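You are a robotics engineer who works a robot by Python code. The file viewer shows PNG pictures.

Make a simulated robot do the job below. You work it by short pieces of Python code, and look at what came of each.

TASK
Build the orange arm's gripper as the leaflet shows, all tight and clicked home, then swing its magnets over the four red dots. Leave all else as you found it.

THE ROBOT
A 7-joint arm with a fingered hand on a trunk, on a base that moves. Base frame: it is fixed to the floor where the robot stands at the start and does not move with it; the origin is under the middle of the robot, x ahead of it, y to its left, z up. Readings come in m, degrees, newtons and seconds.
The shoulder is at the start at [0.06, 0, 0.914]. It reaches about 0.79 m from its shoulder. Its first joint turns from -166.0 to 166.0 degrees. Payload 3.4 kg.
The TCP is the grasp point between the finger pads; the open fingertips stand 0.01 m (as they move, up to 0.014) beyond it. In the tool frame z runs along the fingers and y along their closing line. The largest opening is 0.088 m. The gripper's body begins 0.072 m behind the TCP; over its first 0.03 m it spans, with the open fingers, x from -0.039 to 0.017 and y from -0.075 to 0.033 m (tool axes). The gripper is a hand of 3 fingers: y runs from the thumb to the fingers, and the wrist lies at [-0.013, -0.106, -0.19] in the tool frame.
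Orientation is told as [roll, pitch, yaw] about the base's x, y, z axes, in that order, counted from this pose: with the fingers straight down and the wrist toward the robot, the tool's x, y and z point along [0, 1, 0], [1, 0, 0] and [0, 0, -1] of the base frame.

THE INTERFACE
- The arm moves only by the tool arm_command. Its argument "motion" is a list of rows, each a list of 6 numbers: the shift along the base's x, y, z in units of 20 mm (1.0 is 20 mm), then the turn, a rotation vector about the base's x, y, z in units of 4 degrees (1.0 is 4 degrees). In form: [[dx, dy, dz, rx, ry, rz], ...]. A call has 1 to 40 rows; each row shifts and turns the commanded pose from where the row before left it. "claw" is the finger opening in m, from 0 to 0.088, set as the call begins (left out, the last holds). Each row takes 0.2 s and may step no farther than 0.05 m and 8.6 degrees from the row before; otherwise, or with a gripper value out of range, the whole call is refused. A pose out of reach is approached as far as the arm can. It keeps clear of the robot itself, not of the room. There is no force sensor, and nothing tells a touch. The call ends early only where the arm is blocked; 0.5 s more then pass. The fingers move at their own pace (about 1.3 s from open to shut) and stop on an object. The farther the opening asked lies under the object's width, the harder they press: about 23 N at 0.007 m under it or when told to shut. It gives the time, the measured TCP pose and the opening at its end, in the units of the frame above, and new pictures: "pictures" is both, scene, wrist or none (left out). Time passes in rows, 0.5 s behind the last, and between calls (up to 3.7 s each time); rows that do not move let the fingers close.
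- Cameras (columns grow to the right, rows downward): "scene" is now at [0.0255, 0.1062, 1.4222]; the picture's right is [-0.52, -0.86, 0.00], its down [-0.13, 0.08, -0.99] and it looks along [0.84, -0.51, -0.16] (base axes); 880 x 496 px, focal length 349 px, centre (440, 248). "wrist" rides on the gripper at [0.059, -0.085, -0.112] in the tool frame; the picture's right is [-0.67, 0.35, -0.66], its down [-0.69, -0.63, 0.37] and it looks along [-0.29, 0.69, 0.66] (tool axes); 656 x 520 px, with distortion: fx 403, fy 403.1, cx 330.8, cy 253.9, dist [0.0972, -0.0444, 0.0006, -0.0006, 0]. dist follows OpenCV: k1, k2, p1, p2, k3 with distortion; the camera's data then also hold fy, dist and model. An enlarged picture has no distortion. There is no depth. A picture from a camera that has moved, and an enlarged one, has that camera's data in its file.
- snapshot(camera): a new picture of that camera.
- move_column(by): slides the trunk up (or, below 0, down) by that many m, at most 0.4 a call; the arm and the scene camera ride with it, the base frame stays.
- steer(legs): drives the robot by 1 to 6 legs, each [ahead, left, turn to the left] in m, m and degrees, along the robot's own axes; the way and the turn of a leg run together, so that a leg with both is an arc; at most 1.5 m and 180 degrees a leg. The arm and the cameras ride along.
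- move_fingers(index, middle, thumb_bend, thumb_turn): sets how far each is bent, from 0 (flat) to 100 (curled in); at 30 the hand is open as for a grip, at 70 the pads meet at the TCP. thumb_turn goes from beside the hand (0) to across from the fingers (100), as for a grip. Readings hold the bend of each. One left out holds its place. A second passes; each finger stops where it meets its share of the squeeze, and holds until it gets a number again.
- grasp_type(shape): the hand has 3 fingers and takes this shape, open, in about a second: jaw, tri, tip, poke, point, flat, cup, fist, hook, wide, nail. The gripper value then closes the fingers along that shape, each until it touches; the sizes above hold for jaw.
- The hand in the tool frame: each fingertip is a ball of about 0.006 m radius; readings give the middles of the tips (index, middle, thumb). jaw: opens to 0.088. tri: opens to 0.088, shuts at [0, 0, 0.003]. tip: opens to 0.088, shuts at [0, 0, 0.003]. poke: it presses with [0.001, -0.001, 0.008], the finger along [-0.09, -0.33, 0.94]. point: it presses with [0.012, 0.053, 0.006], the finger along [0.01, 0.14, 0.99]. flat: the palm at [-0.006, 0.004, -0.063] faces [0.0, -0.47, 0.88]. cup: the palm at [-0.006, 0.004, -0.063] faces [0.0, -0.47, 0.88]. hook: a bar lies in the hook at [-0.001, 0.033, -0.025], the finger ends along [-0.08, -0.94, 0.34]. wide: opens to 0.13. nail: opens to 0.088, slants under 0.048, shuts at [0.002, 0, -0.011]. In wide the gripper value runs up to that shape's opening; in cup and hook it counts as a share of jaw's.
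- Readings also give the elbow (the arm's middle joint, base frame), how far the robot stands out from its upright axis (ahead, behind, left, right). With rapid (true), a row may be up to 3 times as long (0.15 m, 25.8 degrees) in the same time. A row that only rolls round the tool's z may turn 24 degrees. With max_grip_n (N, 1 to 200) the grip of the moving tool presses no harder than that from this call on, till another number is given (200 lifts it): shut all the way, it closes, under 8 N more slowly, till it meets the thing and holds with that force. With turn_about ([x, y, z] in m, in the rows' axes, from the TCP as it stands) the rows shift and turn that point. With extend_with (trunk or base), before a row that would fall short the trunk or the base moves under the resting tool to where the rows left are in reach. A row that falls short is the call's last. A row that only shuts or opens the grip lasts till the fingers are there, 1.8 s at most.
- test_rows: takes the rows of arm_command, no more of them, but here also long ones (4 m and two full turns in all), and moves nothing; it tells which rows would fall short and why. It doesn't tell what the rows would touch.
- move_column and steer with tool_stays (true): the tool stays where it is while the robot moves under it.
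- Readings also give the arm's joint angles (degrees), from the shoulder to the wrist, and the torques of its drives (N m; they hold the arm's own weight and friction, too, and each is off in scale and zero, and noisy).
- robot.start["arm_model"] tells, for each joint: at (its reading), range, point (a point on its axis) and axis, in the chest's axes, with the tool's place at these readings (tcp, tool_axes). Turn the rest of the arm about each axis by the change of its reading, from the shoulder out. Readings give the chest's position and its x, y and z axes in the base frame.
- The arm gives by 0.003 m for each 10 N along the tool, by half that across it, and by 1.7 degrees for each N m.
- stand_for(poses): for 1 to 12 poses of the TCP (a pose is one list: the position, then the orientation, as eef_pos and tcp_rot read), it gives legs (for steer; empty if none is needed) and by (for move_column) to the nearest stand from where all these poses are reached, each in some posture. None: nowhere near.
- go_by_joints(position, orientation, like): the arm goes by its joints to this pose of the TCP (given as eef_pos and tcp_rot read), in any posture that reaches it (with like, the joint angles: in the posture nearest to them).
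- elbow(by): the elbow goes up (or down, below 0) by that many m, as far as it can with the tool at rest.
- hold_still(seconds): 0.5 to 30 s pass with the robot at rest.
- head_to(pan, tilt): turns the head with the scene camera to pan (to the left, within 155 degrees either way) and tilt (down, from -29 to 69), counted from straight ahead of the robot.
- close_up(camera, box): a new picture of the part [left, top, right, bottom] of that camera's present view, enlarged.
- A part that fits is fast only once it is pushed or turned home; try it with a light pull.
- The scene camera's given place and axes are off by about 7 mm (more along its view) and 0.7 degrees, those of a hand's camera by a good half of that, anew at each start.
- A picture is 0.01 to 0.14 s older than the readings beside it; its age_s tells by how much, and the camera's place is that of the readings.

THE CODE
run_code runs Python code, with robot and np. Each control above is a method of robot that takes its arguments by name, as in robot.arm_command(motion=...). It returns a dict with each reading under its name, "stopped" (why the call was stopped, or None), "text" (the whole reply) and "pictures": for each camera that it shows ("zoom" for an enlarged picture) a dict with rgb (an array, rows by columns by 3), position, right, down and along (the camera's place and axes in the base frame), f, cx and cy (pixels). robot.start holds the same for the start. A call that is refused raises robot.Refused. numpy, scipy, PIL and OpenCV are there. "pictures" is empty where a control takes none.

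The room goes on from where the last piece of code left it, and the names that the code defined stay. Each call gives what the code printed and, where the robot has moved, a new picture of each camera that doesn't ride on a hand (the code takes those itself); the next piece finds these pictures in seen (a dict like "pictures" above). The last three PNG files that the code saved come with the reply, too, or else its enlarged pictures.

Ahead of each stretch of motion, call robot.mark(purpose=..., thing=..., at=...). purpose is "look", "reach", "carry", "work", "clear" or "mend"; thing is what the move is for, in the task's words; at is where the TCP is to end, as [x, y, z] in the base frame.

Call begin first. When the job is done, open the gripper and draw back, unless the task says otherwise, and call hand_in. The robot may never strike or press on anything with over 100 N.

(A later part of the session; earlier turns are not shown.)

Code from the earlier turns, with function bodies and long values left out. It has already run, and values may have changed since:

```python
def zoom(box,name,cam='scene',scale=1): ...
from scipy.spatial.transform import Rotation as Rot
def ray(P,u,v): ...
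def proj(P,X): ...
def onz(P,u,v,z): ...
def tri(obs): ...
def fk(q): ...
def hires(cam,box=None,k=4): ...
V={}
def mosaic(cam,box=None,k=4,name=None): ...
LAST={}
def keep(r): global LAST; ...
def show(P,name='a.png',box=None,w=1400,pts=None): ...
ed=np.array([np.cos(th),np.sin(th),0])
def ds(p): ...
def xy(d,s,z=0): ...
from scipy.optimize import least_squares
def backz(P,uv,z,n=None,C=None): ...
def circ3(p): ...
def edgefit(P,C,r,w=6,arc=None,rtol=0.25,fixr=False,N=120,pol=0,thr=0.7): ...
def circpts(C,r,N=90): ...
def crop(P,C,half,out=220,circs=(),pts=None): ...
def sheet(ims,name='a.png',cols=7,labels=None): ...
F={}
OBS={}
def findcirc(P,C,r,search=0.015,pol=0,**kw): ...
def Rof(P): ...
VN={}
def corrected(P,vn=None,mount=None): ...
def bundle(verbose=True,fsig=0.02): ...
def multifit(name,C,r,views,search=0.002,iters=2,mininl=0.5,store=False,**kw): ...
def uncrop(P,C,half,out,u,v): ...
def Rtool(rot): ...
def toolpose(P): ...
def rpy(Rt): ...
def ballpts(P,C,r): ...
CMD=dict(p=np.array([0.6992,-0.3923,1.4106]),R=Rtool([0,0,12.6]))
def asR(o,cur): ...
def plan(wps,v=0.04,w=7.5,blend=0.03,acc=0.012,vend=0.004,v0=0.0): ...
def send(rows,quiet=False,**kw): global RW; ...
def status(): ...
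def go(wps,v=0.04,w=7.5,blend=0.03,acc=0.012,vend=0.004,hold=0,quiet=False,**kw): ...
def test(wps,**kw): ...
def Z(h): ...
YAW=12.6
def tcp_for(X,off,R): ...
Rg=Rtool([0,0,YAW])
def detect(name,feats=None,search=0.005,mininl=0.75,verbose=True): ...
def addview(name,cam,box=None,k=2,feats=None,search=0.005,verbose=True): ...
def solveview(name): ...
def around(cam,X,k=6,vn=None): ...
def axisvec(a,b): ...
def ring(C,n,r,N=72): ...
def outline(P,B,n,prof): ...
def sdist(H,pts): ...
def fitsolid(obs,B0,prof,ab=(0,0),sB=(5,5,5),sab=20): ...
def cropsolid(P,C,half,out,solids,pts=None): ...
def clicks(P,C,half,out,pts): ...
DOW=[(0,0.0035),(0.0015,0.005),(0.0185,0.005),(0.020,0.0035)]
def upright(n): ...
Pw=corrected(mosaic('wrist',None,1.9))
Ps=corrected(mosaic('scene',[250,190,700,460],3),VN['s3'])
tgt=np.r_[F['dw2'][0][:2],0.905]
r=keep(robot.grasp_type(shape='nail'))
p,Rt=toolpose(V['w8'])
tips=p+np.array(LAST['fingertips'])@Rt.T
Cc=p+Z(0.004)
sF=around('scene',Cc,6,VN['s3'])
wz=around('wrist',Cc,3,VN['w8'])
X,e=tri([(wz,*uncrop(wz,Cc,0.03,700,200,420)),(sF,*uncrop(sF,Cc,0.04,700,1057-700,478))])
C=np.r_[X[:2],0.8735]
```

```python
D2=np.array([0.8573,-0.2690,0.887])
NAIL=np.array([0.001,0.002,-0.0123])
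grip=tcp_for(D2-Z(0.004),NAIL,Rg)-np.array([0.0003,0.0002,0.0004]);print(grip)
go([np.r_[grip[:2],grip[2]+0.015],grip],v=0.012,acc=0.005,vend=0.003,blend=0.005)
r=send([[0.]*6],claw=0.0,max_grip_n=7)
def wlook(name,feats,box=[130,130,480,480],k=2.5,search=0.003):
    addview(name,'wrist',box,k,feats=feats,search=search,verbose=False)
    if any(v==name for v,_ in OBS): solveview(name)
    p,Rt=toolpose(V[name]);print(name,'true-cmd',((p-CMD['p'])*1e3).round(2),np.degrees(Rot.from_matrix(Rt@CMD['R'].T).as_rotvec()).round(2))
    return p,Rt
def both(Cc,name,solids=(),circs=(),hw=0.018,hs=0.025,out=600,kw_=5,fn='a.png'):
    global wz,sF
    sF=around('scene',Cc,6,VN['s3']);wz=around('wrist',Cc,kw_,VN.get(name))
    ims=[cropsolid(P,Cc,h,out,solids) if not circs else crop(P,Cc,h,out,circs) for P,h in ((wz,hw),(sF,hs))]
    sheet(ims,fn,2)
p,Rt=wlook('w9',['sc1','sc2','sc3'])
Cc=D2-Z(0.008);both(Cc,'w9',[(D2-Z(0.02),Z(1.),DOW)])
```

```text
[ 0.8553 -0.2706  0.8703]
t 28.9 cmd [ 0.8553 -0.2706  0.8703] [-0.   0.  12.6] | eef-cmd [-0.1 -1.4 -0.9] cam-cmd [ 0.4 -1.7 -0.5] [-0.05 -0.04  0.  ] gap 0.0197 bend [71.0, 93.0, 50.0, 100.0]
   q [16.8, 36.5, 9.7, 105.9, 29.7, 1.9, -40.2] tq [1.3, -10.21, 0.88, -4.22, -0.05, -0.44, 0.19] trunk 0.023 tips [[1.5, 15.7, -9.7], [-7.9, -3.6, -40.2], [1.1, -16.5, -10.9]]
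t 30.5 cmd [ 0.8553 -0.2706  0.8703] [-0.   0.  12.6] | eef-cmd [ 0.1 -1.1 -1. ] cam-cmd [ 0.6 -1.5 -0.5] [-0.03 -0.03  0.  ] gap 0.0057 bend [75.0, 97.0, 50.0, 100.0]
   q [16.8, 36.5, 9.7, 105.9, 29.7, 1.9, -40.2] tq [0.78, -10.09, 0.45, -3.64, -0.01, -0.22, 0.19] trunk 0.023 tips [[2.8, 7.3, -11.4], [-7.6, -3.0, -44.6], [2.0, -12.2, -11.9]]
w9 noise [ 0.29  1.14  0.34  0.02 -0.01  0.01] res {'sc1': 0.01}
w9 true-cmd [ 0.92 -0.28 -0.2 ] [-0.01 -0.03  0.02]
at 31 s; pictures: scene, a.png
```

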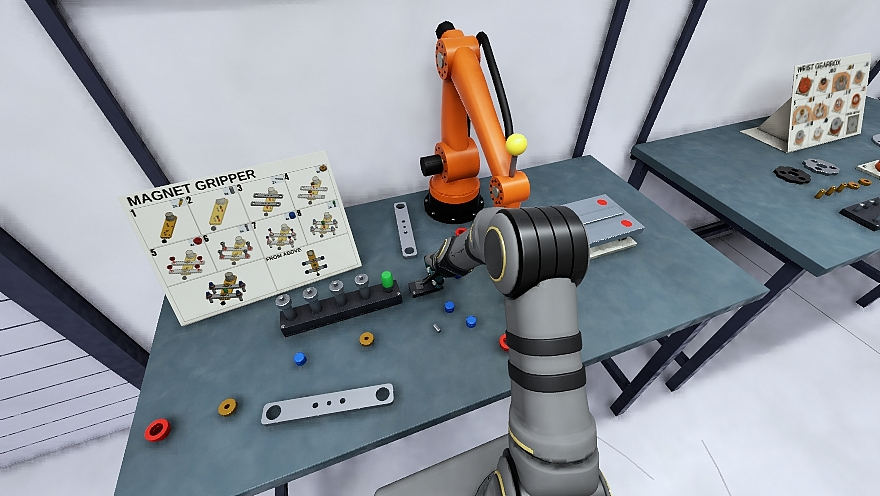

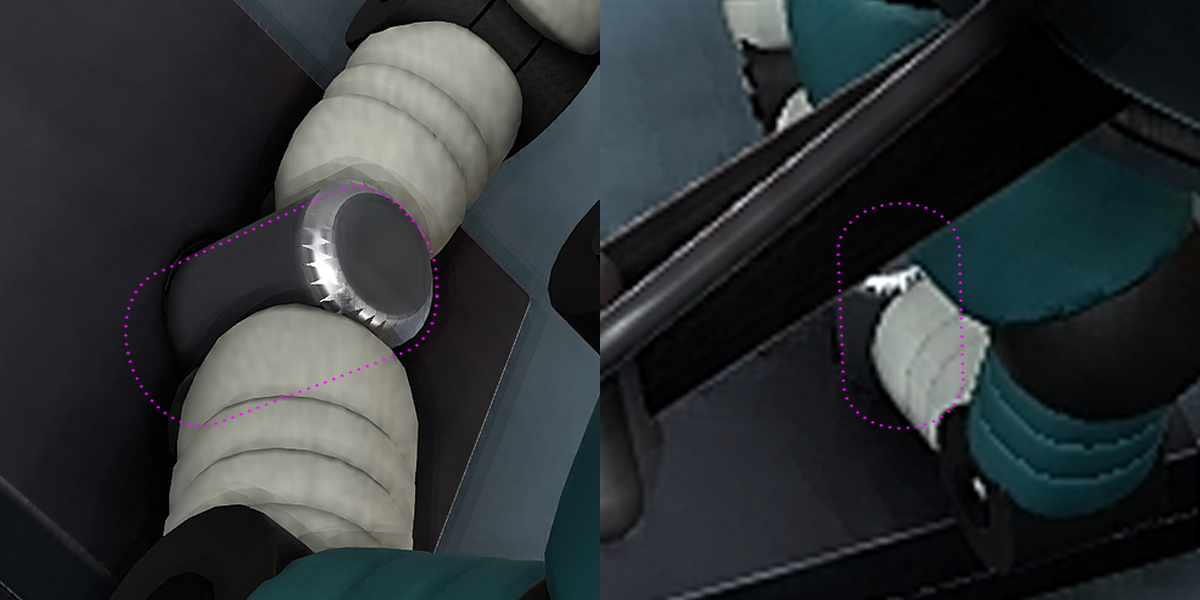

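```python
p_g,Rt_g=p,Rt
Bt=Rt.T@(D2-Z(0.02)-p)
robot.mark(purpose='carry',thing='dowel',at=list(F['pD_rear'][0]))
go([CMD['p']+Z(0.05)],v=0.012,acc=0.004,vend=0.008)
p,Rt=wlook('w10',['sc1','sc2','sc3','b2N','b2n'])
Bp=p+Rt@Bt;Cc=Bp+Z(0.011);both(Cc,'w10',[(Bp,Z(1.),DOW)])
```

```text
t 32.2 cmd [ 0.8553 -0.2706  0.9203] [-0.   0.  12.6] | eef-cmd [ 1.6  0.9 -0. ] cam-cmd [ 1.4  1.1 -0.4] [0.12 0.13 0.1 ] gap 0.0041 bend [75.0, 100.0, 50.0, 100.0]
   q [9.6, 28.8, 1.4, 106.1, 28.8, 9.8, -35.5] tq [0.22, -10.37, -0.2, -4.44, 0.06, -0.35, 0.25] trunk 0.023 tips [[4.4, 6.3, -10.0], [-7.1, -2.3, -49.2], [3.1, -11.5, -11.9]]
w10 noise [-0.67 -0.6   0.56 -0.   -0.03 -0.05] res {'sc2': 0.02, 'b2N': 0.03, 'b2n': 0.02}
w10 true-cmd [0.72 0.39 0.21] [0.12 0.1  0.05]
at 32 s; pictures: scene, a.png
```

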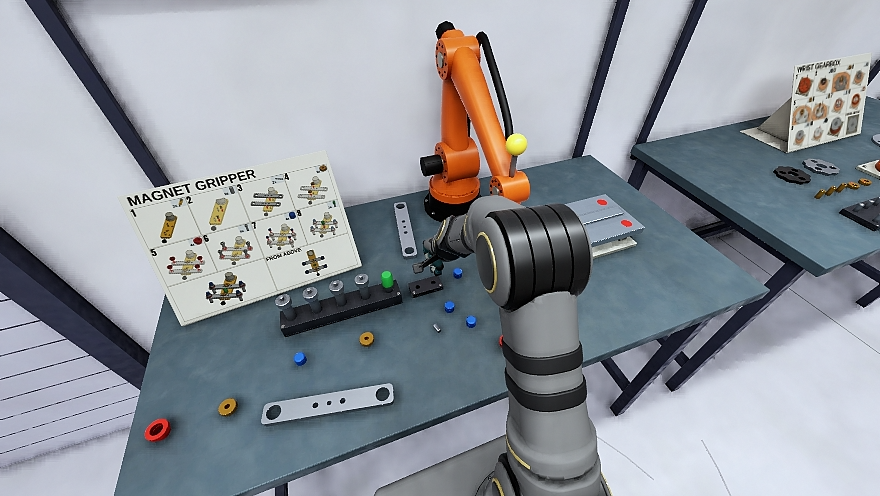

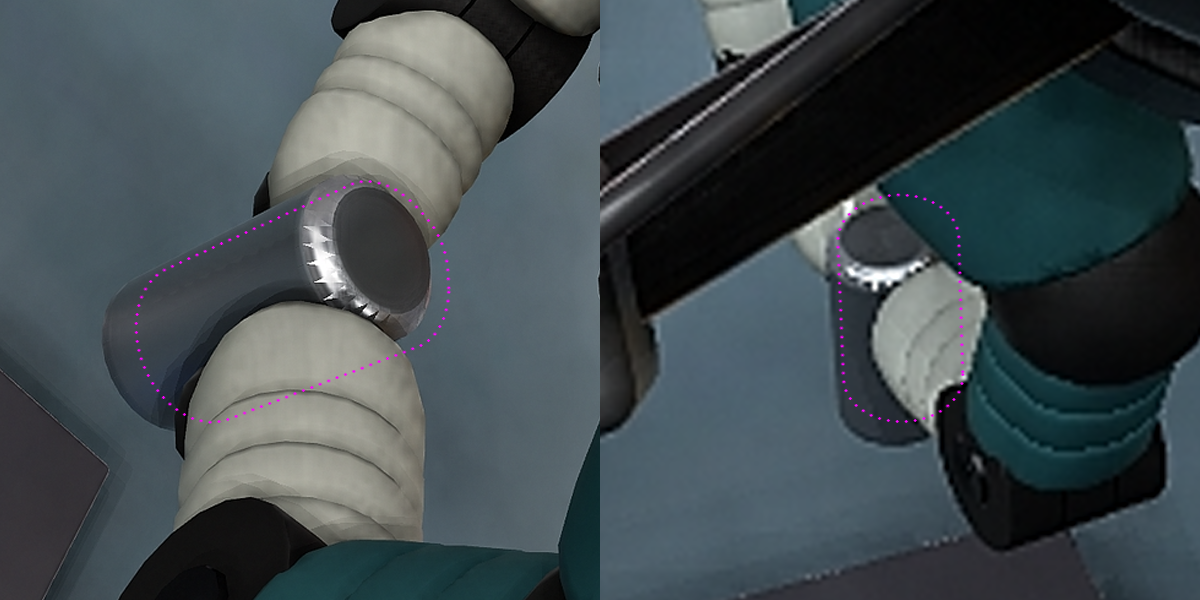

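```python
ow=clicks(wz,Cc,0.018,600,[(130,280),(190,247),(250,216),(308,188),(108,308),(102,345),(112,385),(135,413),(165,429),(350,173),(431,290),(418,330)])
os_=clicks(sF,Cc,0.025,600,[(827,255),(832,330),(840,415),(860,438),(890,445),(920,438)])
for L in (0.020,0.021,0.022):
    pr=[(0,0.0035),(0.0015,0.005),(L-0.0015,0.005),(L,0.0035)]
    B,n,ab,sd,rms=fitsolid([(wz,ow),(sF,os_)],Bp,pr);print(L,B,ab,sd.round(2),rms,'in tool',Rt.T@(B-p)*1e3)
    t=B+n*L;print('  top px',(proj(wz,t)[0]-uncrop(wz,Cc,0.018,600,381,250)).round(1),(proj(sF,t)[0]-uncrop(sF,Cc,0.025,600,285,232)).round(1))
```

```text
0.02 [ 0.8538 -0.2671  0.9173] [11.2483 -1.3721] [0.38 0.14 0.45 1.41 0.58] 1.0220094662649963 in tool [ 3.5246 -1.4448  3.2293]
  top px [10.7 -5.8] [ 0.5 -1.2]
0.021 [ 0.8552 -0.2675  0.9161] [5.4959 0.274 ] [0.31 0.13 0.38 1.08 0.46] 0.7399544378560442 in tool [ 2.8187 -0.1931  4.3994]
  top px [ 7.1 -4. ] [ 0.3 -0.4]
0.022 [ 0.8562 -0.2678  0.9154] [0.84   1.3918] [0.33 0.11 0.42 1.05 0.44] 0.7517894526725848 in tool [2.3603 0.7068 5.1272]
  top px [ 4.4 -1.8] [-0.   0.3]
at 32 s; pictures: none, as the robot has not moved
```

```python
ZT=0.8612
Sx=corrected(dict(seen['scene'],cam='scene'),VN['s3'])
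LD=onz(Sx,436.5,327.5,ZT+0.005);sL=around('scene',LD,6,VN['s3'])
sheet([crop(sL,LD,0.018,600)],'a.png',1);print(LD,ds(LD))
```

```text
[ 0.733  -0.2614  0.8662] [0.1958 0.5889 0.8662]
at 32 s; pictures: a.png
```

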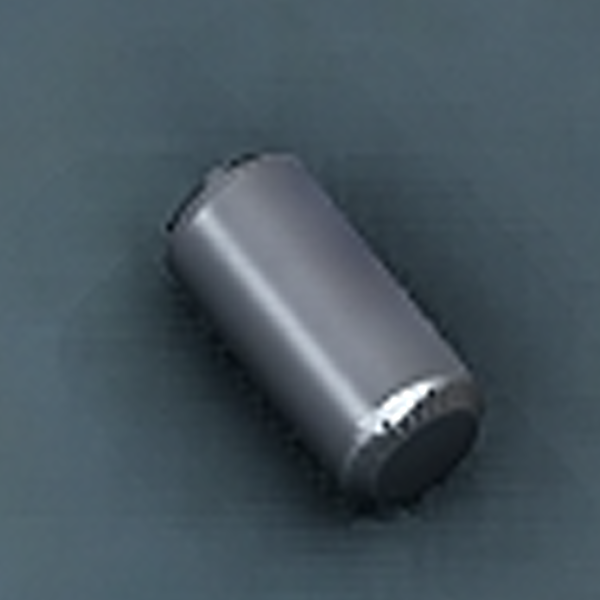

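```python
ol=clicks(sL,LD,0.018,600,[(167,228),(190,188),(225,160),(262,152),(297,160),(385,268),(475,378),(487,410),(468,462),(430,500),(385,513),(347,495),(255,378),(172,265)])
endc=uncrop(sL,LD,0.018,600,425,458)
def dprof(L): return [(0,0.0036),(0.0014,0.005),(L-0.0014,0.005),(L,0.0036)]
def res(x):
    a=np.radians(x[2]);n=np.array([np.cos(a),np.sin(a),0]);c=np.r_[LD[:2]+x[:2]*1e-3,ZT+0.005];L=x[3]*1e-3
    return np.r_[sdist(outline(sL,c-n*L/2,n,dprof(L)),ol),2*(proj(sL,c-n*L/2)[0]-endc)]
o=least_squares(res,[0.1,0.1,25,21]);print(o.x,o.fun.round(1))
LDc=np.r_[LD[:2]+o.x[:2]*1e-3,ZT+0.005];LDa=o.x[2];print(LDc,LDa)
```

```text
[-2.0528 -1.1448 26.4814 21.6234] [ 0.3 -0.1  0.  -0.1 -0.6 -0.2  0.2  0.4  0.4  0.9  1.  -0.4 -0.2 -0.7  0.8  0.9]
[ 0.731  -0.2626  0.8662] 26.481395400680874
at 32 s; pictures: none, as the robot has not moved
```

```python
DOW=dprof(0.022)
FL=xy(0.305,0.793,1.0011)
ims=[]
for v in ('s1','s2','w2'):
    ims.append(crop(V[v],FL+Z(0.08),0.11,460,[(FL,0.036),(FL+Z(0.012),0.036),(FL+Z(0.05),0.028,(0,255,0)),(FL+Z(0.09),0.03,(0,255,255)),(FL+Z(0.125),0.045,(255,255,255))],pts=[FL+Z(0.2136)]))
sheet(ims,'a.png',3)
```

```text
at 32 s; pictures: a.png
```

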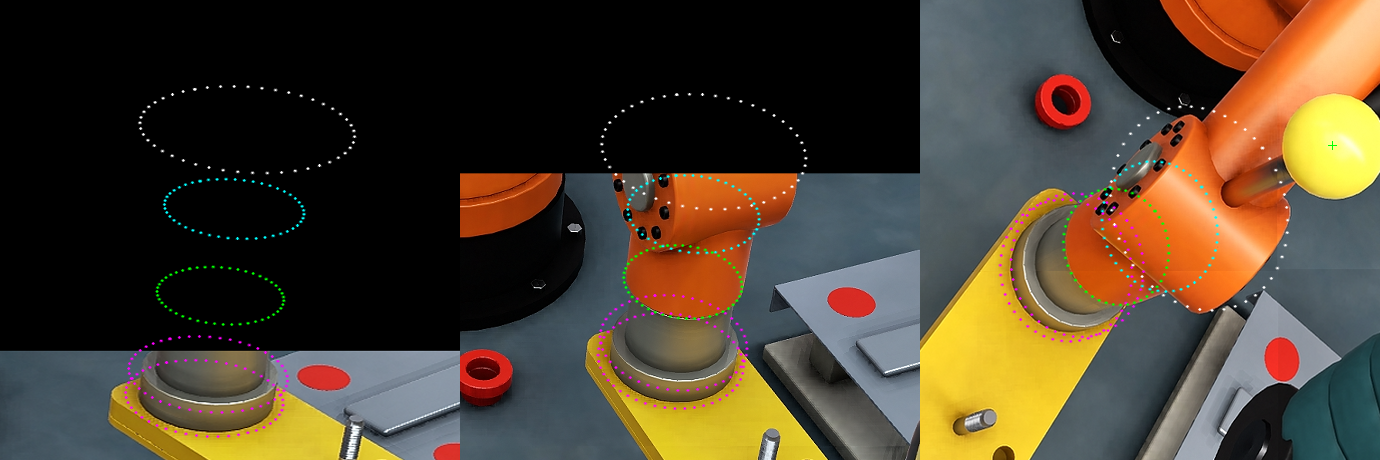

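```python
Bt=np.array([0.0024,0.0006,0.0050])
HR=F['pD_rear'][0]
hov=tcp_for(HR+Z(0.008),Bt,Rg)-np.array([0.0005,0.0002,0.0002])
robot.mark(purpose='carry',thing='dowel',at=list(hov-Z(0.016)))
go([xy(0.24,0.65,1.05),np.r_[hov[:2],1.075]-0.01*ed,hov],v=0.03,acc=0.007,blend=0.03,vend=0.003)
p,Rt=wlook('w11',['pD_rear','pS','pD_front','dot1','red3','red4','sc1','sc2'],box=[0,100,520,520],k=2)
Bp=p+Rt@Bt;Cc=Bp+Z(0.006);both(Cc,'w11',[(Bp,Z(1.),DOW)],hw=0.022)
show(V['w11'],'b.png',w=800)
```

```text
t 36.0 cmd [ 0.8011 -0.4837  1.0132] [-0.   0.  12.6] | eef-cmd [ 1.1  0.8 -0.4] cam-cmd [ 0.8 -0.9 -1.3] [-0.02  0.12  0.04] gap 0.0033 bend [75.0, 100.0, 50.0, 100.0]
   q [24.5, 17.3, -18.5, 104.6, 48.7, 39.6, -74.2] tq [0.75, -8.62, -0.5, -5.01, 0.36, -0.23, 0.15] trunk 0.023 tips [[3.0, 6.4, -10.2], [-7.1, -2.3, -49.2], [3.3, -10.5, -11.3]]
w11 noise [ 0.69  0.66  0.49  0.01 -0.02  0.02] res {'pD_rear': 0.02, 'pS': 0.01}
w11 true-cmd [ 1.54 -0.2  -0.79] [-0.01  0.11  0.06]
at 36 s; pictures: scene, a.png, b.png
```

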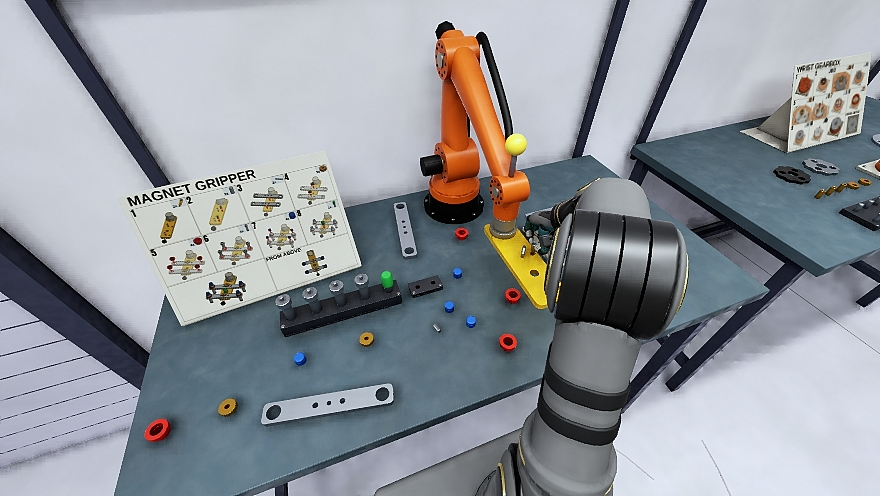

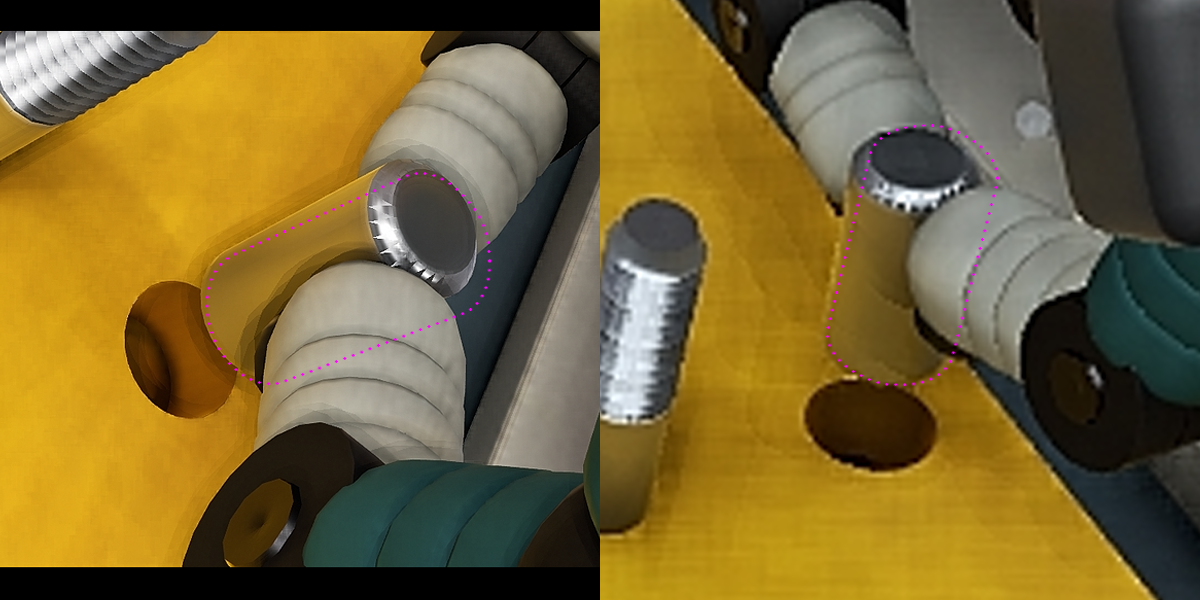

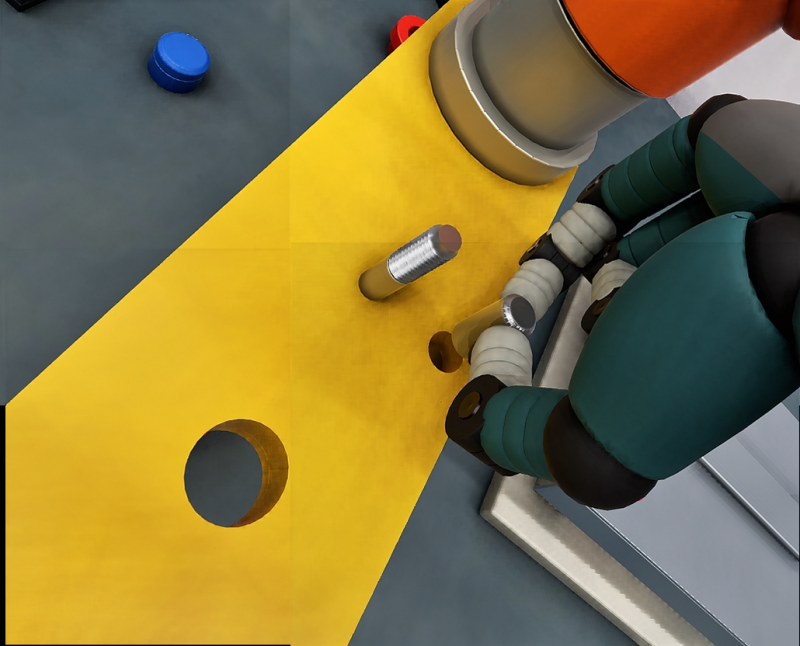

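```python
for P in (wz,sF):
    o=findcirc(P,HR,0.00527,0.002,pol=1);print(((o['C']-HR)*1e3).round(2),o['r'],o['inl'])
ow=clicks(wz,Cc,0.022,600,[(222,254),(270,226),(320,198),(372,169),(205,275),(201,305),(212,345),(235,372),(410,159),(477,240),(465,288)])
os_=clicks(sF,Cc,0.025,600,[(853,165),(838,250),(826,335),(838,362),(865,380),(900,385),(930,376),(948,356),(870,136),(910,126),(955,138)])
B,n,ab,sd,rms=fitsolid([(wz,ow),(sF,os_)],Bp,DOW);print(B,ab,sd.round(2),rms,'in tool',Rt.T@(B-p)*1e3,'to hole',(B-HR)*1e3)
sheet([cropsolid(wz,Cc,0.022,500,[(B,n,DOW)]),cropsolid(sF,Cc,0.025,500,[(B,n,DOW)])],'a.png',2)
```

```text
[-0.02  0.02  0.  ] 0.005327256502008036 0.7916666666666666
[-0.11  0.08  0.  ] 0.005254977470686171 1.0
[ 0.8015 -0.4807  1.0088] [-0.6133  3.4895] [0.32 0.13 0.37 0.75 0.36] 0.7082447530009983 in tool [ 3.3542 -0.4214  3.6289] to hole [-0.1765  0.3056  8.3836]
at 36 s; pictures: a.png
```

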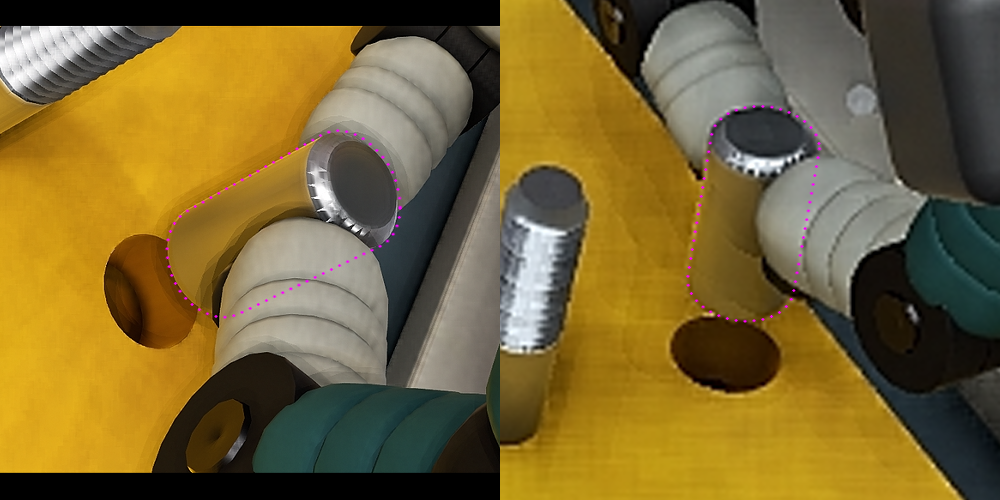

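```python
d=np.array([0.0002,-0.0005,0])
robot.mark(purpose='work',thing='dowel',at=list(CMD['p']+d-Z(0.016)))
go([CMD['p']+d-Z(0.005),CMD['p']+d-Z(0.016)],v=0.003,acc=0.002,vend=0.002,blend=0.002)
p,Rt=wlook('w12',['pS','pD_front','dot1','red3','red4','sc1','sc2'],box=[0,100,520,520],k=2)
Cc=HR+Z(0.006);both(Cc,'w12',[(HR-Z(0.0076),Z(1.),DOW)],hw=0.022)
```

```text
t 37.7 cmd [ 0.8013 -0.4842  0.9972] [-0.   0.  12.6] | eef-cmd [ 1.3 -0.8  1.2] cam-cmd [-0.5 -1.9  0.9] [0.06 0.1  0.03] gap 0.0031 bend [75.0, 100.0, 50.0, 100.0]
   q [25.5, 18.8, -17.5, 105.5, 51.3, 38.1, -77.2] tq [0.73, -8.51, -0.72, -5.69, 0.31, -0.38, 0.18] trunk 0.023 tips [[3.0, 6.4, -10.2], [-7.1, -2.3, -49.2], [2.1, -12.1, -10.6]]
w12 noise [ 1.29  1.28  0.26  0.02 -0.02  0.01] res {'pS': 0.01}
w12 true-cmd [ 0.88 -0.55  1.16] [0.07 0.08 0.04]
at 38 s; pictures: scene, a.png
```

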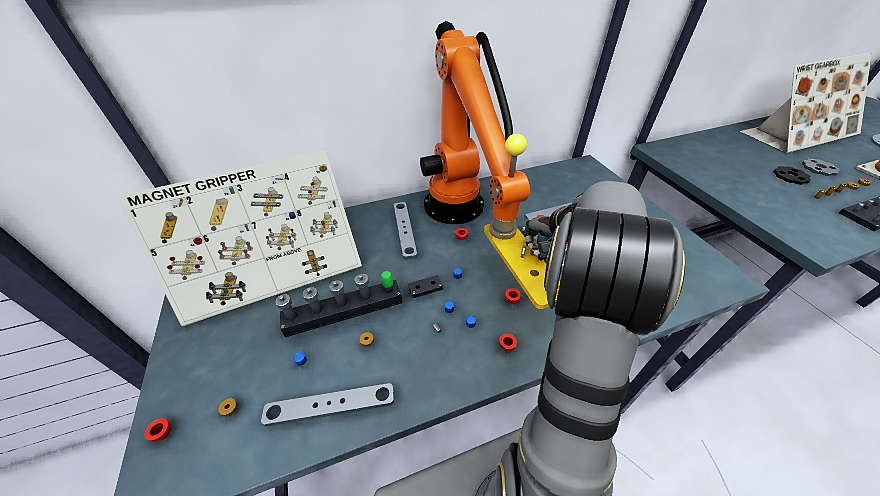

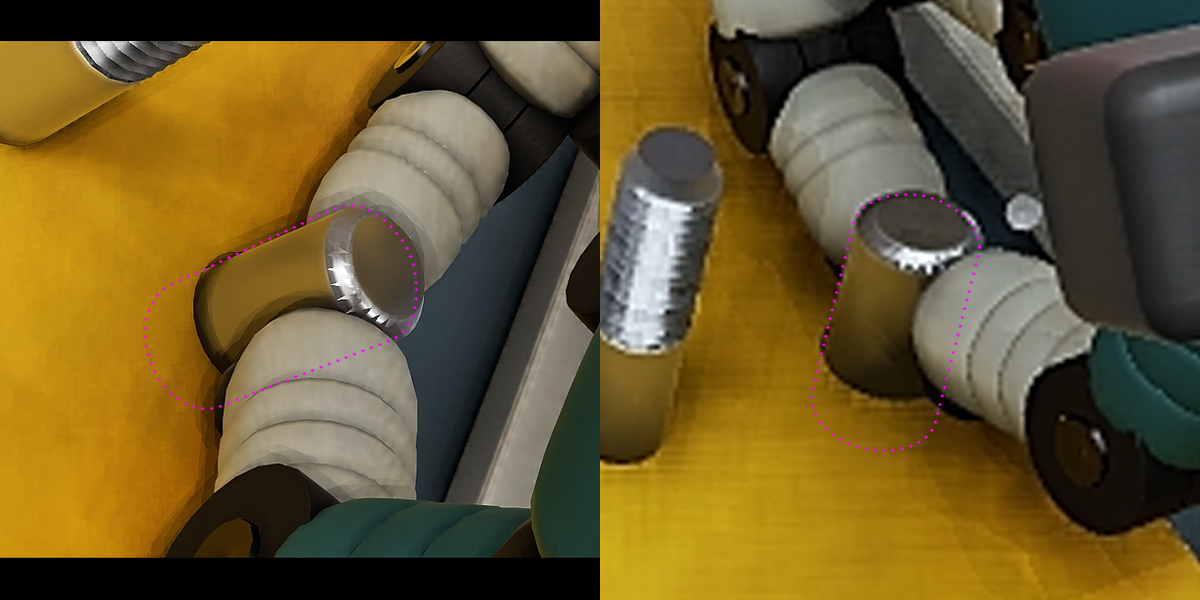

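```python
go([CMD['p']-Z(0.004)],v=0.002,acc=0.002,vend=0.001,hold=1,max_grip_n=10)
p,Rt=wlook('w13',['pS','pD_front','dot1','red3','red4','sc1','sc2'],box=[0,100,520,520],k=2)
Cc=HR+Z(0.006);both(Cc,'w13',[(HR-Z(0.009),Z(1.),DOW)],hw=0.022)
def height(P,XY,r,z0,search=0.002,**kw):
    "height of a level circle whose axis is known"
    o=findcirc(P,np.r_[XY[:2],z0],r,search,**kw)
    if o is None: return None
    oo,d=ray(P,*o['uv']);t=((np.array(XY[:2])-oo[:2])@d[:2])/(d[:2]@d[:2]);X=oo+t*d
    return round(X[2],5),round(np.linalg.norm(X[:2]-XY[:2])*1e3,2),round(o['r']*1e3,2),round(o['inl'],2)
print(HR,height(sF,HR,0.0036,HR[2]+0.013,rtol=0.1),height(wz,HR,0.0036,HR[2]+0.013,rtol=0.1))
```

```text
t 38.6 cmd [ 0.8013 -0.4842  0.9932] [-0.   0.  12.6] | eef-cmd [ 1.1 -0.7  2.8] cam-cmd [ 0.3 -1.1  2.9] [ 0.04 -0.09  0.04] gap 0.0034 bend [75.0, 100.0, 50.0, 100.0]
   q [25.7, 19.0, -17.3, 105.7, 51.8, 37.8, -77.9] tq [1.13, -7.08, -0.75, -3.5, -0.03, -0.22, 0.12] trunk 0.023 tips [[3.0, 6.4, -10.2], [-7.1, -2.3, -49.2], [2.2, -12.2, -11.7]]
w13 noise [ 0.49  0.65  0.07  0.01 -0.01  0.01] res {'pS': 0.01}
w13 true-cmd [ 0.84 -0.42  2.99] [ 0.05 -0.1   0.05]
[ 0.8017 -0.481   1.0004] (np.float64(1.01338), np.float64(0.19), np.float64(3.62), np.float64(0.78)) (np.float64(1.01381), np.float64(0.11), np.float64(3.71), np.float64(0.47))
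at 39 s; pictures: scene, a.png
```

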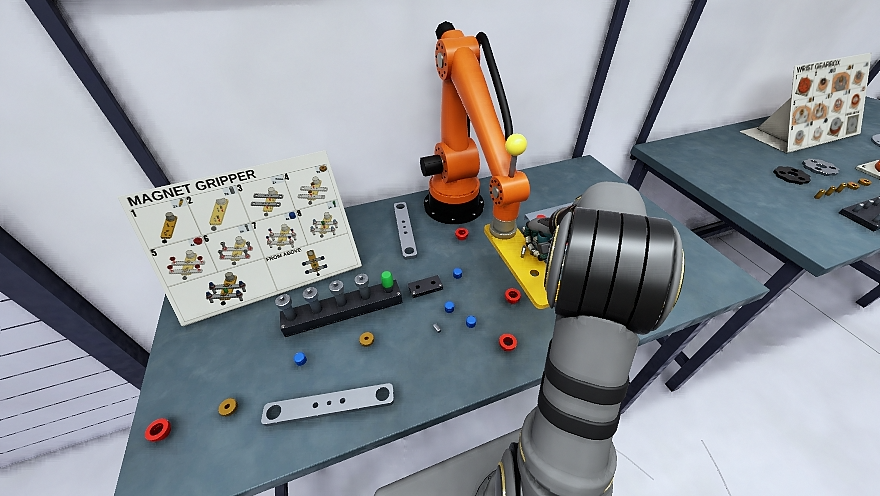

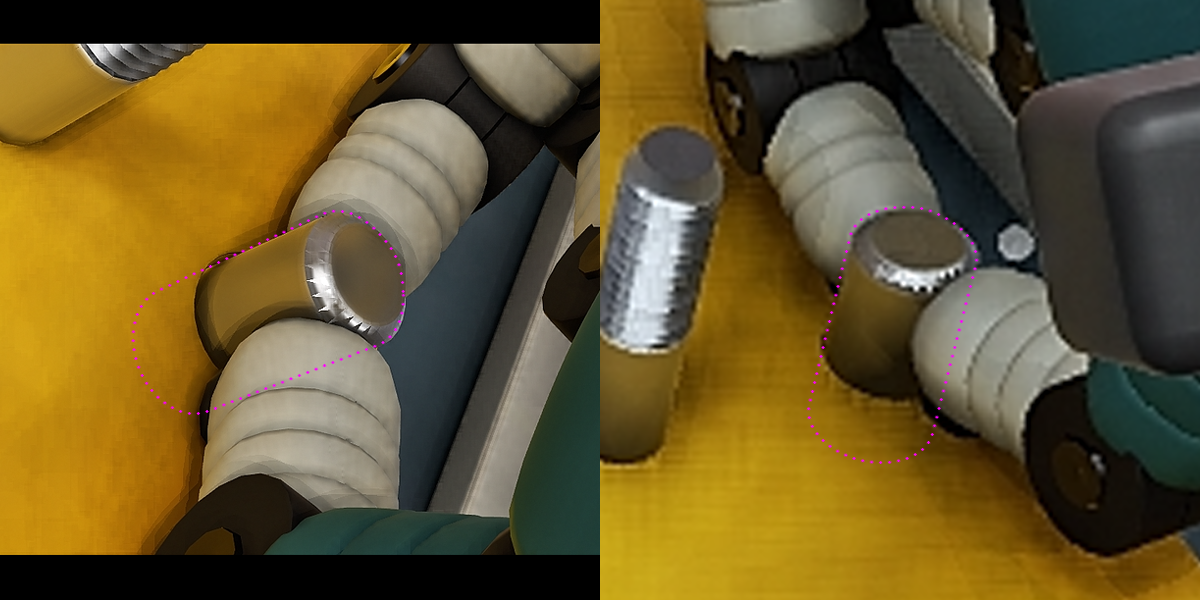

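```python
go([CMD['p']+Z(0.006)],v=0.002,acc=0.002,vend=0.002)
p,Rt=wlook('w14',['pS'],box=[60,300,320,500],k=2.5)
both(Cc,'w14',[(HR-Z(0.009),Z(1.),DOW)],hw=0.022,out=450)
print(height(sF,HR,0.0036,HR[2]+0.014,rtol=0.1),height(wz,HR,0.0036,HR[2]+0.014,rtol=0.1))
```

```text
t 39.5 cmd [ 0.8013 -0.4842  0.9992] [-0.   0.  12.6] | eef-cmd [ 0.6  1.  -0.1] cam-cmd [-0.1 -1.   0.3] [0.15 0.18 0.01] gap 0.0032 bend [75.0, 100.0, 50.0, 100.0]
   q [25.5, 18.6, -17.6, 105.4, 51.0, 38.3, -76.9] tq [0.5, -9.37, -1.04, -5.25, 0.18, -0.09, 0.25] trunk 0.023 tips [[3.0, 6.4, -10.2], [-7.1, -2.3, -49.2], [2.2, -12.2, -11.7]]
w14 noise [ 0.97  0.61  0.26  0.01 -0.02  0.01] res {'pS': 0.01}
w14 true-cmd [ 0.88 -0.4   0.57] [0.15 0.16 0.02]
(np.float64(1.01694), np.float64(0.06), np.float64(3.6), np.float64(0.81)) (np.float64(1.01757), np.float64(0.06), np.float64(3.74), np.float64(0.51))
at 40 s; pictures: scene, a.png
```

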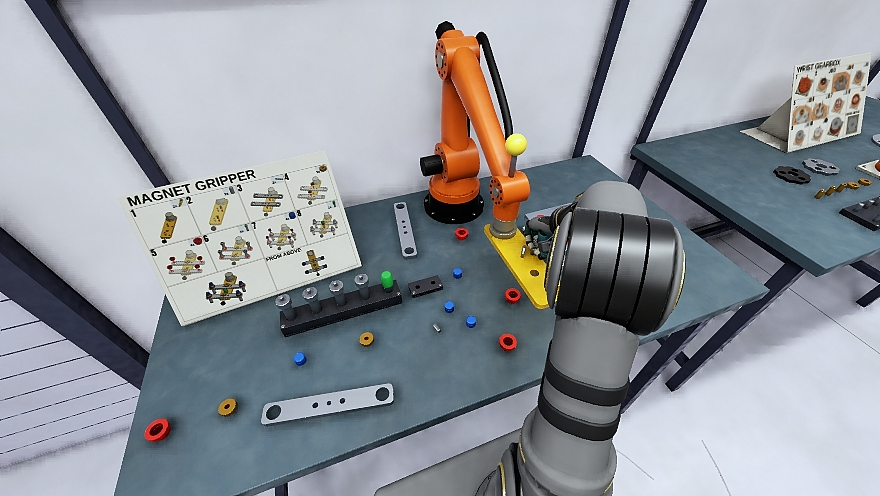

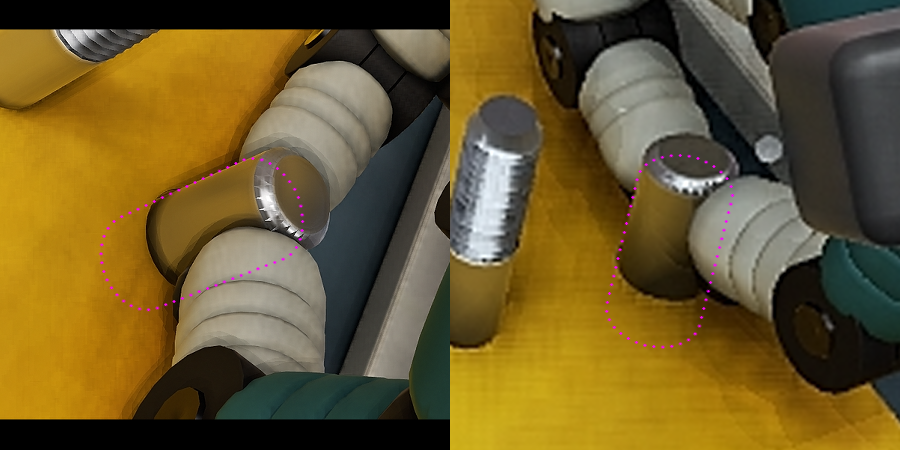

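```python
P0=CMD['p'].copy()
go([P0+Z(0.007)],v=0.004,acc=0.003,vend=0.003,quiet=True)
go([np.r_[P0[:2],0.9955]],v=0.004,acc=0.003,vend=0.002)
send([[0.]*6],claw=0.017,quiet=True)
go([np.r_[P0[:2],1.014]],v=0.008,acc=0.005,vend=0.004,quiet=True)
send([[0.]*6],claw=0.0,max_grip_n=15)
p,Rt=wlook('w15',['pS'],box=[60,300,320,500],k=2.5)
both(Cc+Z(0.008),'w15',[(HR-Z(0.009),Z(1.),DOW)],hw=0.022,out=500)
print(height(sF,HR,0.0036,HR[2]+0.013,rtol=0.1),height(wz,HR,0.0036,HR[2]+0.013,rtol=0.1))
```

```text
t 41.7 cmd [ 0.8013 -0.4842  0.9955] [-0.   0.  12.6] | eef-cmd [ 0.8 -0.3  0.2] cam-cmd [ 1.2 -0.9  1.6] [-0.01  0.07 -0.03] gap 0.0032 bend [75.0, 100.0, 50.0, 100.0]
   q [25.7, 19.0, -17.3, 105.6, 51.5, 37.9, -77.6] tq [1.09, -8.06, -0.3, -5.12, 0.48, -0.47, 0.15] trunk 0.023 tips [[3.3, 5.1, -10.0], [-7.1, -2.3, -49.2], [2.2, -12.2, -11.7]]
t 45.9 cmd [ 0.8013 -0.4842  1.014 ] [-0.   0.  12.6] | eef-cmd [ 1.4 -0.5 -1. ] cam-cmd [ 1.5 -0.8 -1. ] [0.09 0.16 0.05] gap 0.0 bend [76.0, 94.0, 54.0, 100.0]
   q [24.8, 17.3, -18.2, 104.3, 48.4, 39.8, -74.0] tq [0.74, -8.45, -0.75, -5.35, 0.27, -0.15, 0.21] trunk 0.023 tips [[4.5, 3.1, -10.5], [-7.2, -2.7, -40.1], [2.7, -7.0, -11.2]]
w15 noise [ 0.17  0.23  0.02  0.   -0.    0.  ] res {'pS': 0.0}
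w15 true-cmd [ 1.72 -0.55 -1.  ] [0.09 0.15 0.05]
(np.float64(1.01267), np.float64(0.46), np.float64(3.94), np.float64(0.69)) (np.float64(1.01229), np.float64(0.12), np.float64(3.63), np.float64(0.44))
at 46 s; pictures: scene, a.png
```

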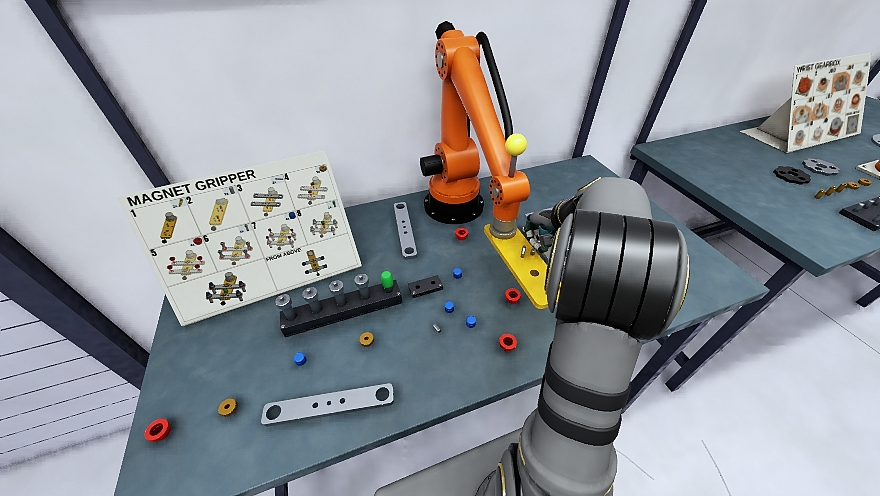

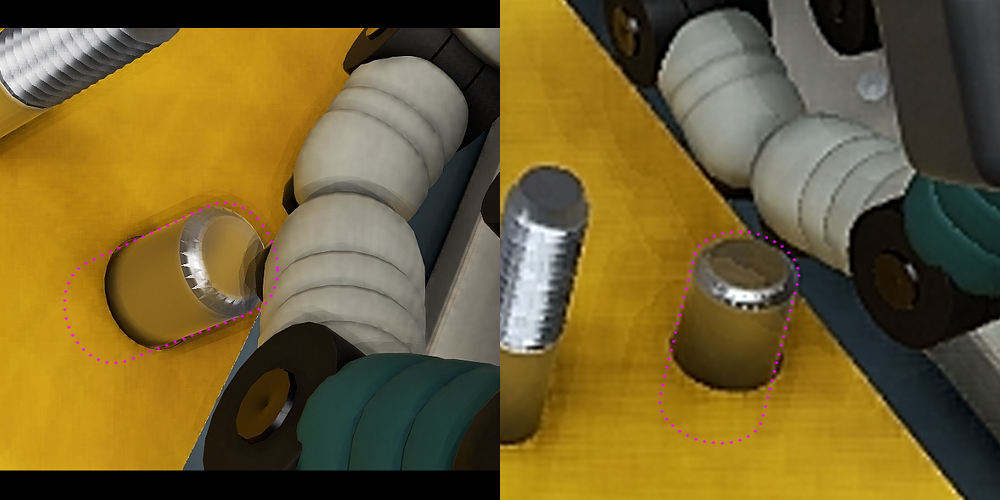

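```python
go([np.r_[P0[:2],1.008],np.r_[P0[:2],1.000]],v=0.003,acc=0.003,vend=0.002,hold=1)
p,Rt=wlook('w16',['pS'],box=[60,300,320,500],k=2.5)
both(Cc+Z(0.004),'w16',[(HR-Z(0.010),Z(1.),DOW)],hw=0.022,out=500)
```

```text
t 47.5 cmd [ 0.8013 -0.4842  1.    ] [-0.   0.  12.6] | eef-cmd [ 1.4 -0.5  6.1] cam-cmd [-0.3 -1.5  5.4] [ 0.1  -0.12 -0.01] gap 0.0 bend [77.0, 100.0, 54.0, 100.0]
   q [25.5, 18.2, -17.6, 104.8, 50.2, 38.8, -75.9] tq [1.01, -2.82, -0.88, -0.44, -0.86, -0.01, 0.07] trunk 0.023 tips [[3.6, 1.4, -12.3], [-7.1, -2.2, -49.2], [1.1, -4.5, -12.3]]
w16 noise [ 1.75  0.54  0.54  0.01 -0.03  0.01] res {'pS': 0.01}
w16 true-cmd [ 1.55 -0.89  6.01] [ 0.11 -0.15  0.  ]
at 48 s; pictures: scene, a.png
```

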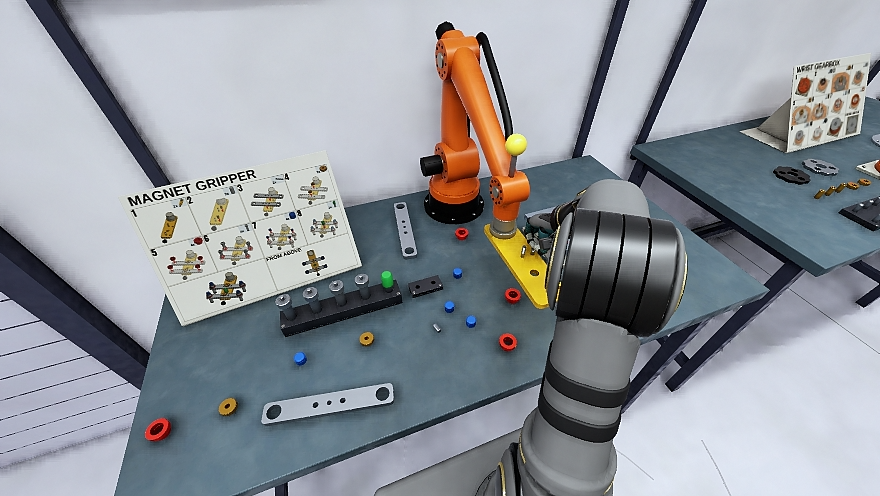

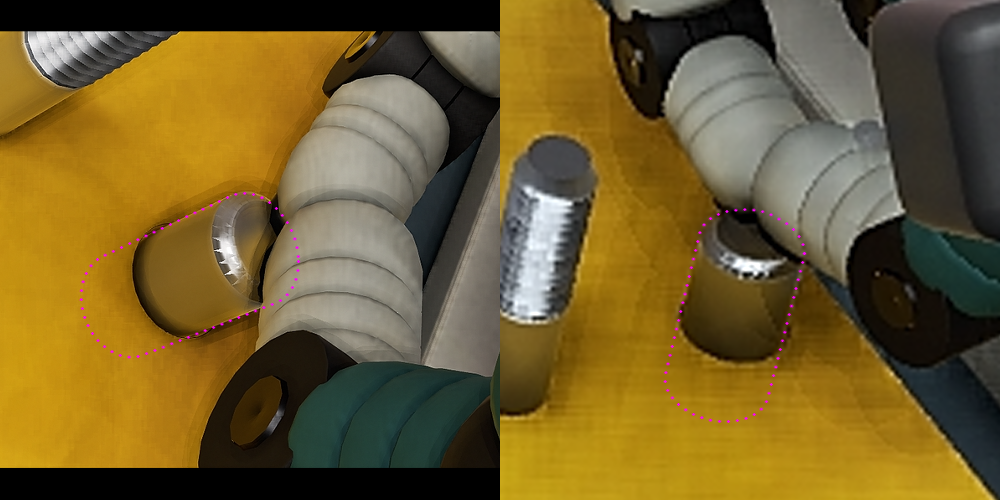

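```python
go([np.r_[P0[:2],1.011]],v=0.006,acc=0.004,vend=0.004,quiet=True)
send([[0.]*6],claw=0.017,quiet=True)
go([np.r_[P0[:2],0.9965]],v=0.006,acc=0.004,vend=0.003,quiet=True)
send([[0.]*6],claw=0.0,max_grip_n=5)
go([CMD['p']+Z(0.003)],v=0.0015,acc=0.002,vend=0.0015)
p,Rt=wlook('w17',['pS'],box=[60,300,320,500],k=2.5)
both(Cc,'w17',[(HR-Z(0.010),Z(1.),DOW)],hw=0.022,out=450)
print(height(sF,HR,0.0036,HR[2]+0.013,rtol=0.1),height(wz,HR,0.0036,HR[2]+0.013,rtol=0.1))
```

```text
t 52.0 cmd [ 0.8013 -0.4842  0.9965] [-0.   0.  12.6] | eef-cmd [ 0.7 -0.5 -0.4] cam-cmd [-0.3 -0.4 -0.3] [0.1  0.14 0.11] gap 0.0047 bend [75.0, 96.0, 50.0, 100.0]
   q [26.0, 19.0, -17.0, 105.5, 51.3, 37.9, -77.4] tq [0.69, -8.72, -0.59, -5.1, 0.28, -0.1, 0.22] trunk 0.023 tips [[2.8, 5.1, -11.6], [-7.7, -3.0, -43.0], [2.1, -12.1, -12.1]]
t 52.7 cmd [ 0.8013 -0.4842  0.9995] [-0.   0.  12.6] | eef-cmd [ 1.7 -1.9 -2. ] cam-cmd [ 0.9 -1.3 -0.6] [ 0.04  0.13 -0.03] gap 0.004 bend [75.0, 97.0, 50.0, 100.0]
   q [25.9, 18.6, -17.2, 105.5, 50.8, 38.2, -76.9] tq [0.78, -8.89, -0.8, -4.94, 0.15, -0.01, 0.25] trunk 0.023 tips [[2.8, 5.1, -11.6], [-7.8, -3.3, -44.2], [2.1, -12.1, -12.1]]
w17 noise [ 0.09  0.36 -0.03  0.01 -0.    0.  ] res {'pS': 0.0}
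w17 true-cmd [ 1.04 -0.95 -0.67] [ 0.04  0.12 -0.03]
(np.float64(1.01387), np.float64(0.66), np.float64(4.15), np.float64(0.82)) (np.float64(1.01377), np.float64(1.47), np.float64(3.78), np.float64(0.51))
at 53 s; pictures: scene, a.png
```

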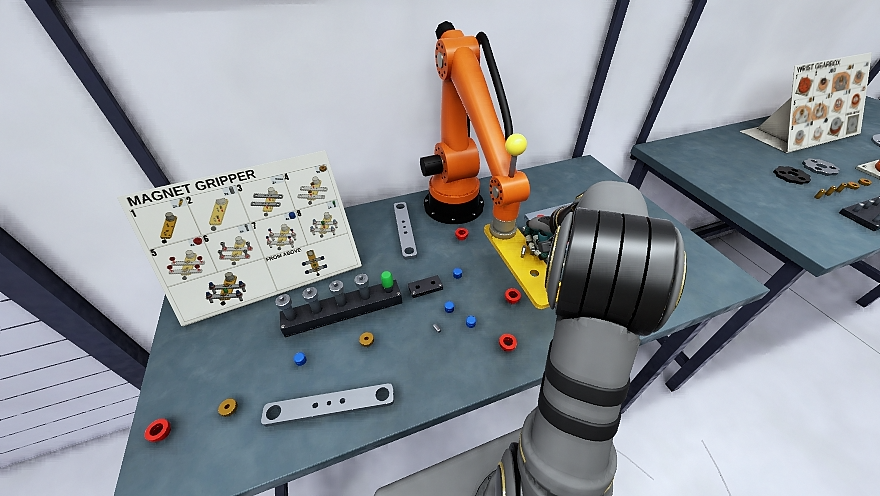

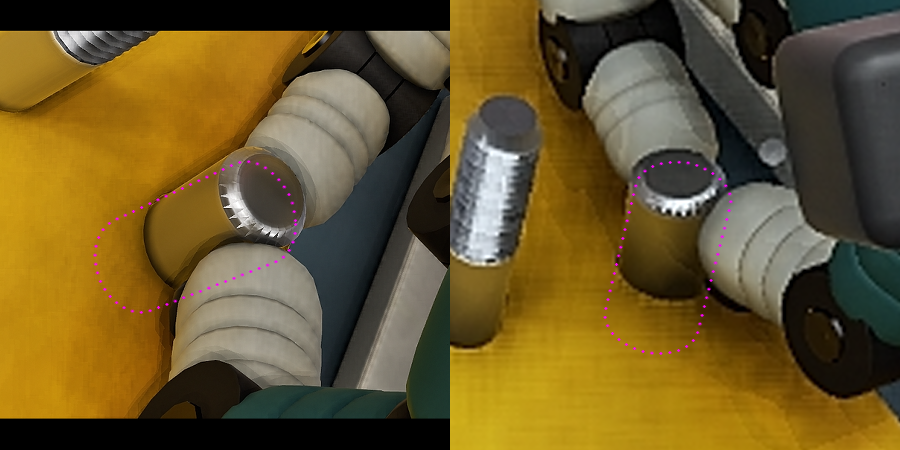

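```python
Cq=p+Z(0.022)
sQ=around('scene',Cq,6,VN['s3']);wQ=corrected(mosaic('wrist',[230,170,450,400],3),VN['w17'])
sheet([crop(wQ,Cq,0.04,700),crop(sQ,Cq,0.05,700)],'a.png',2)
```

```text
at 53 s; pictures: a.png
```

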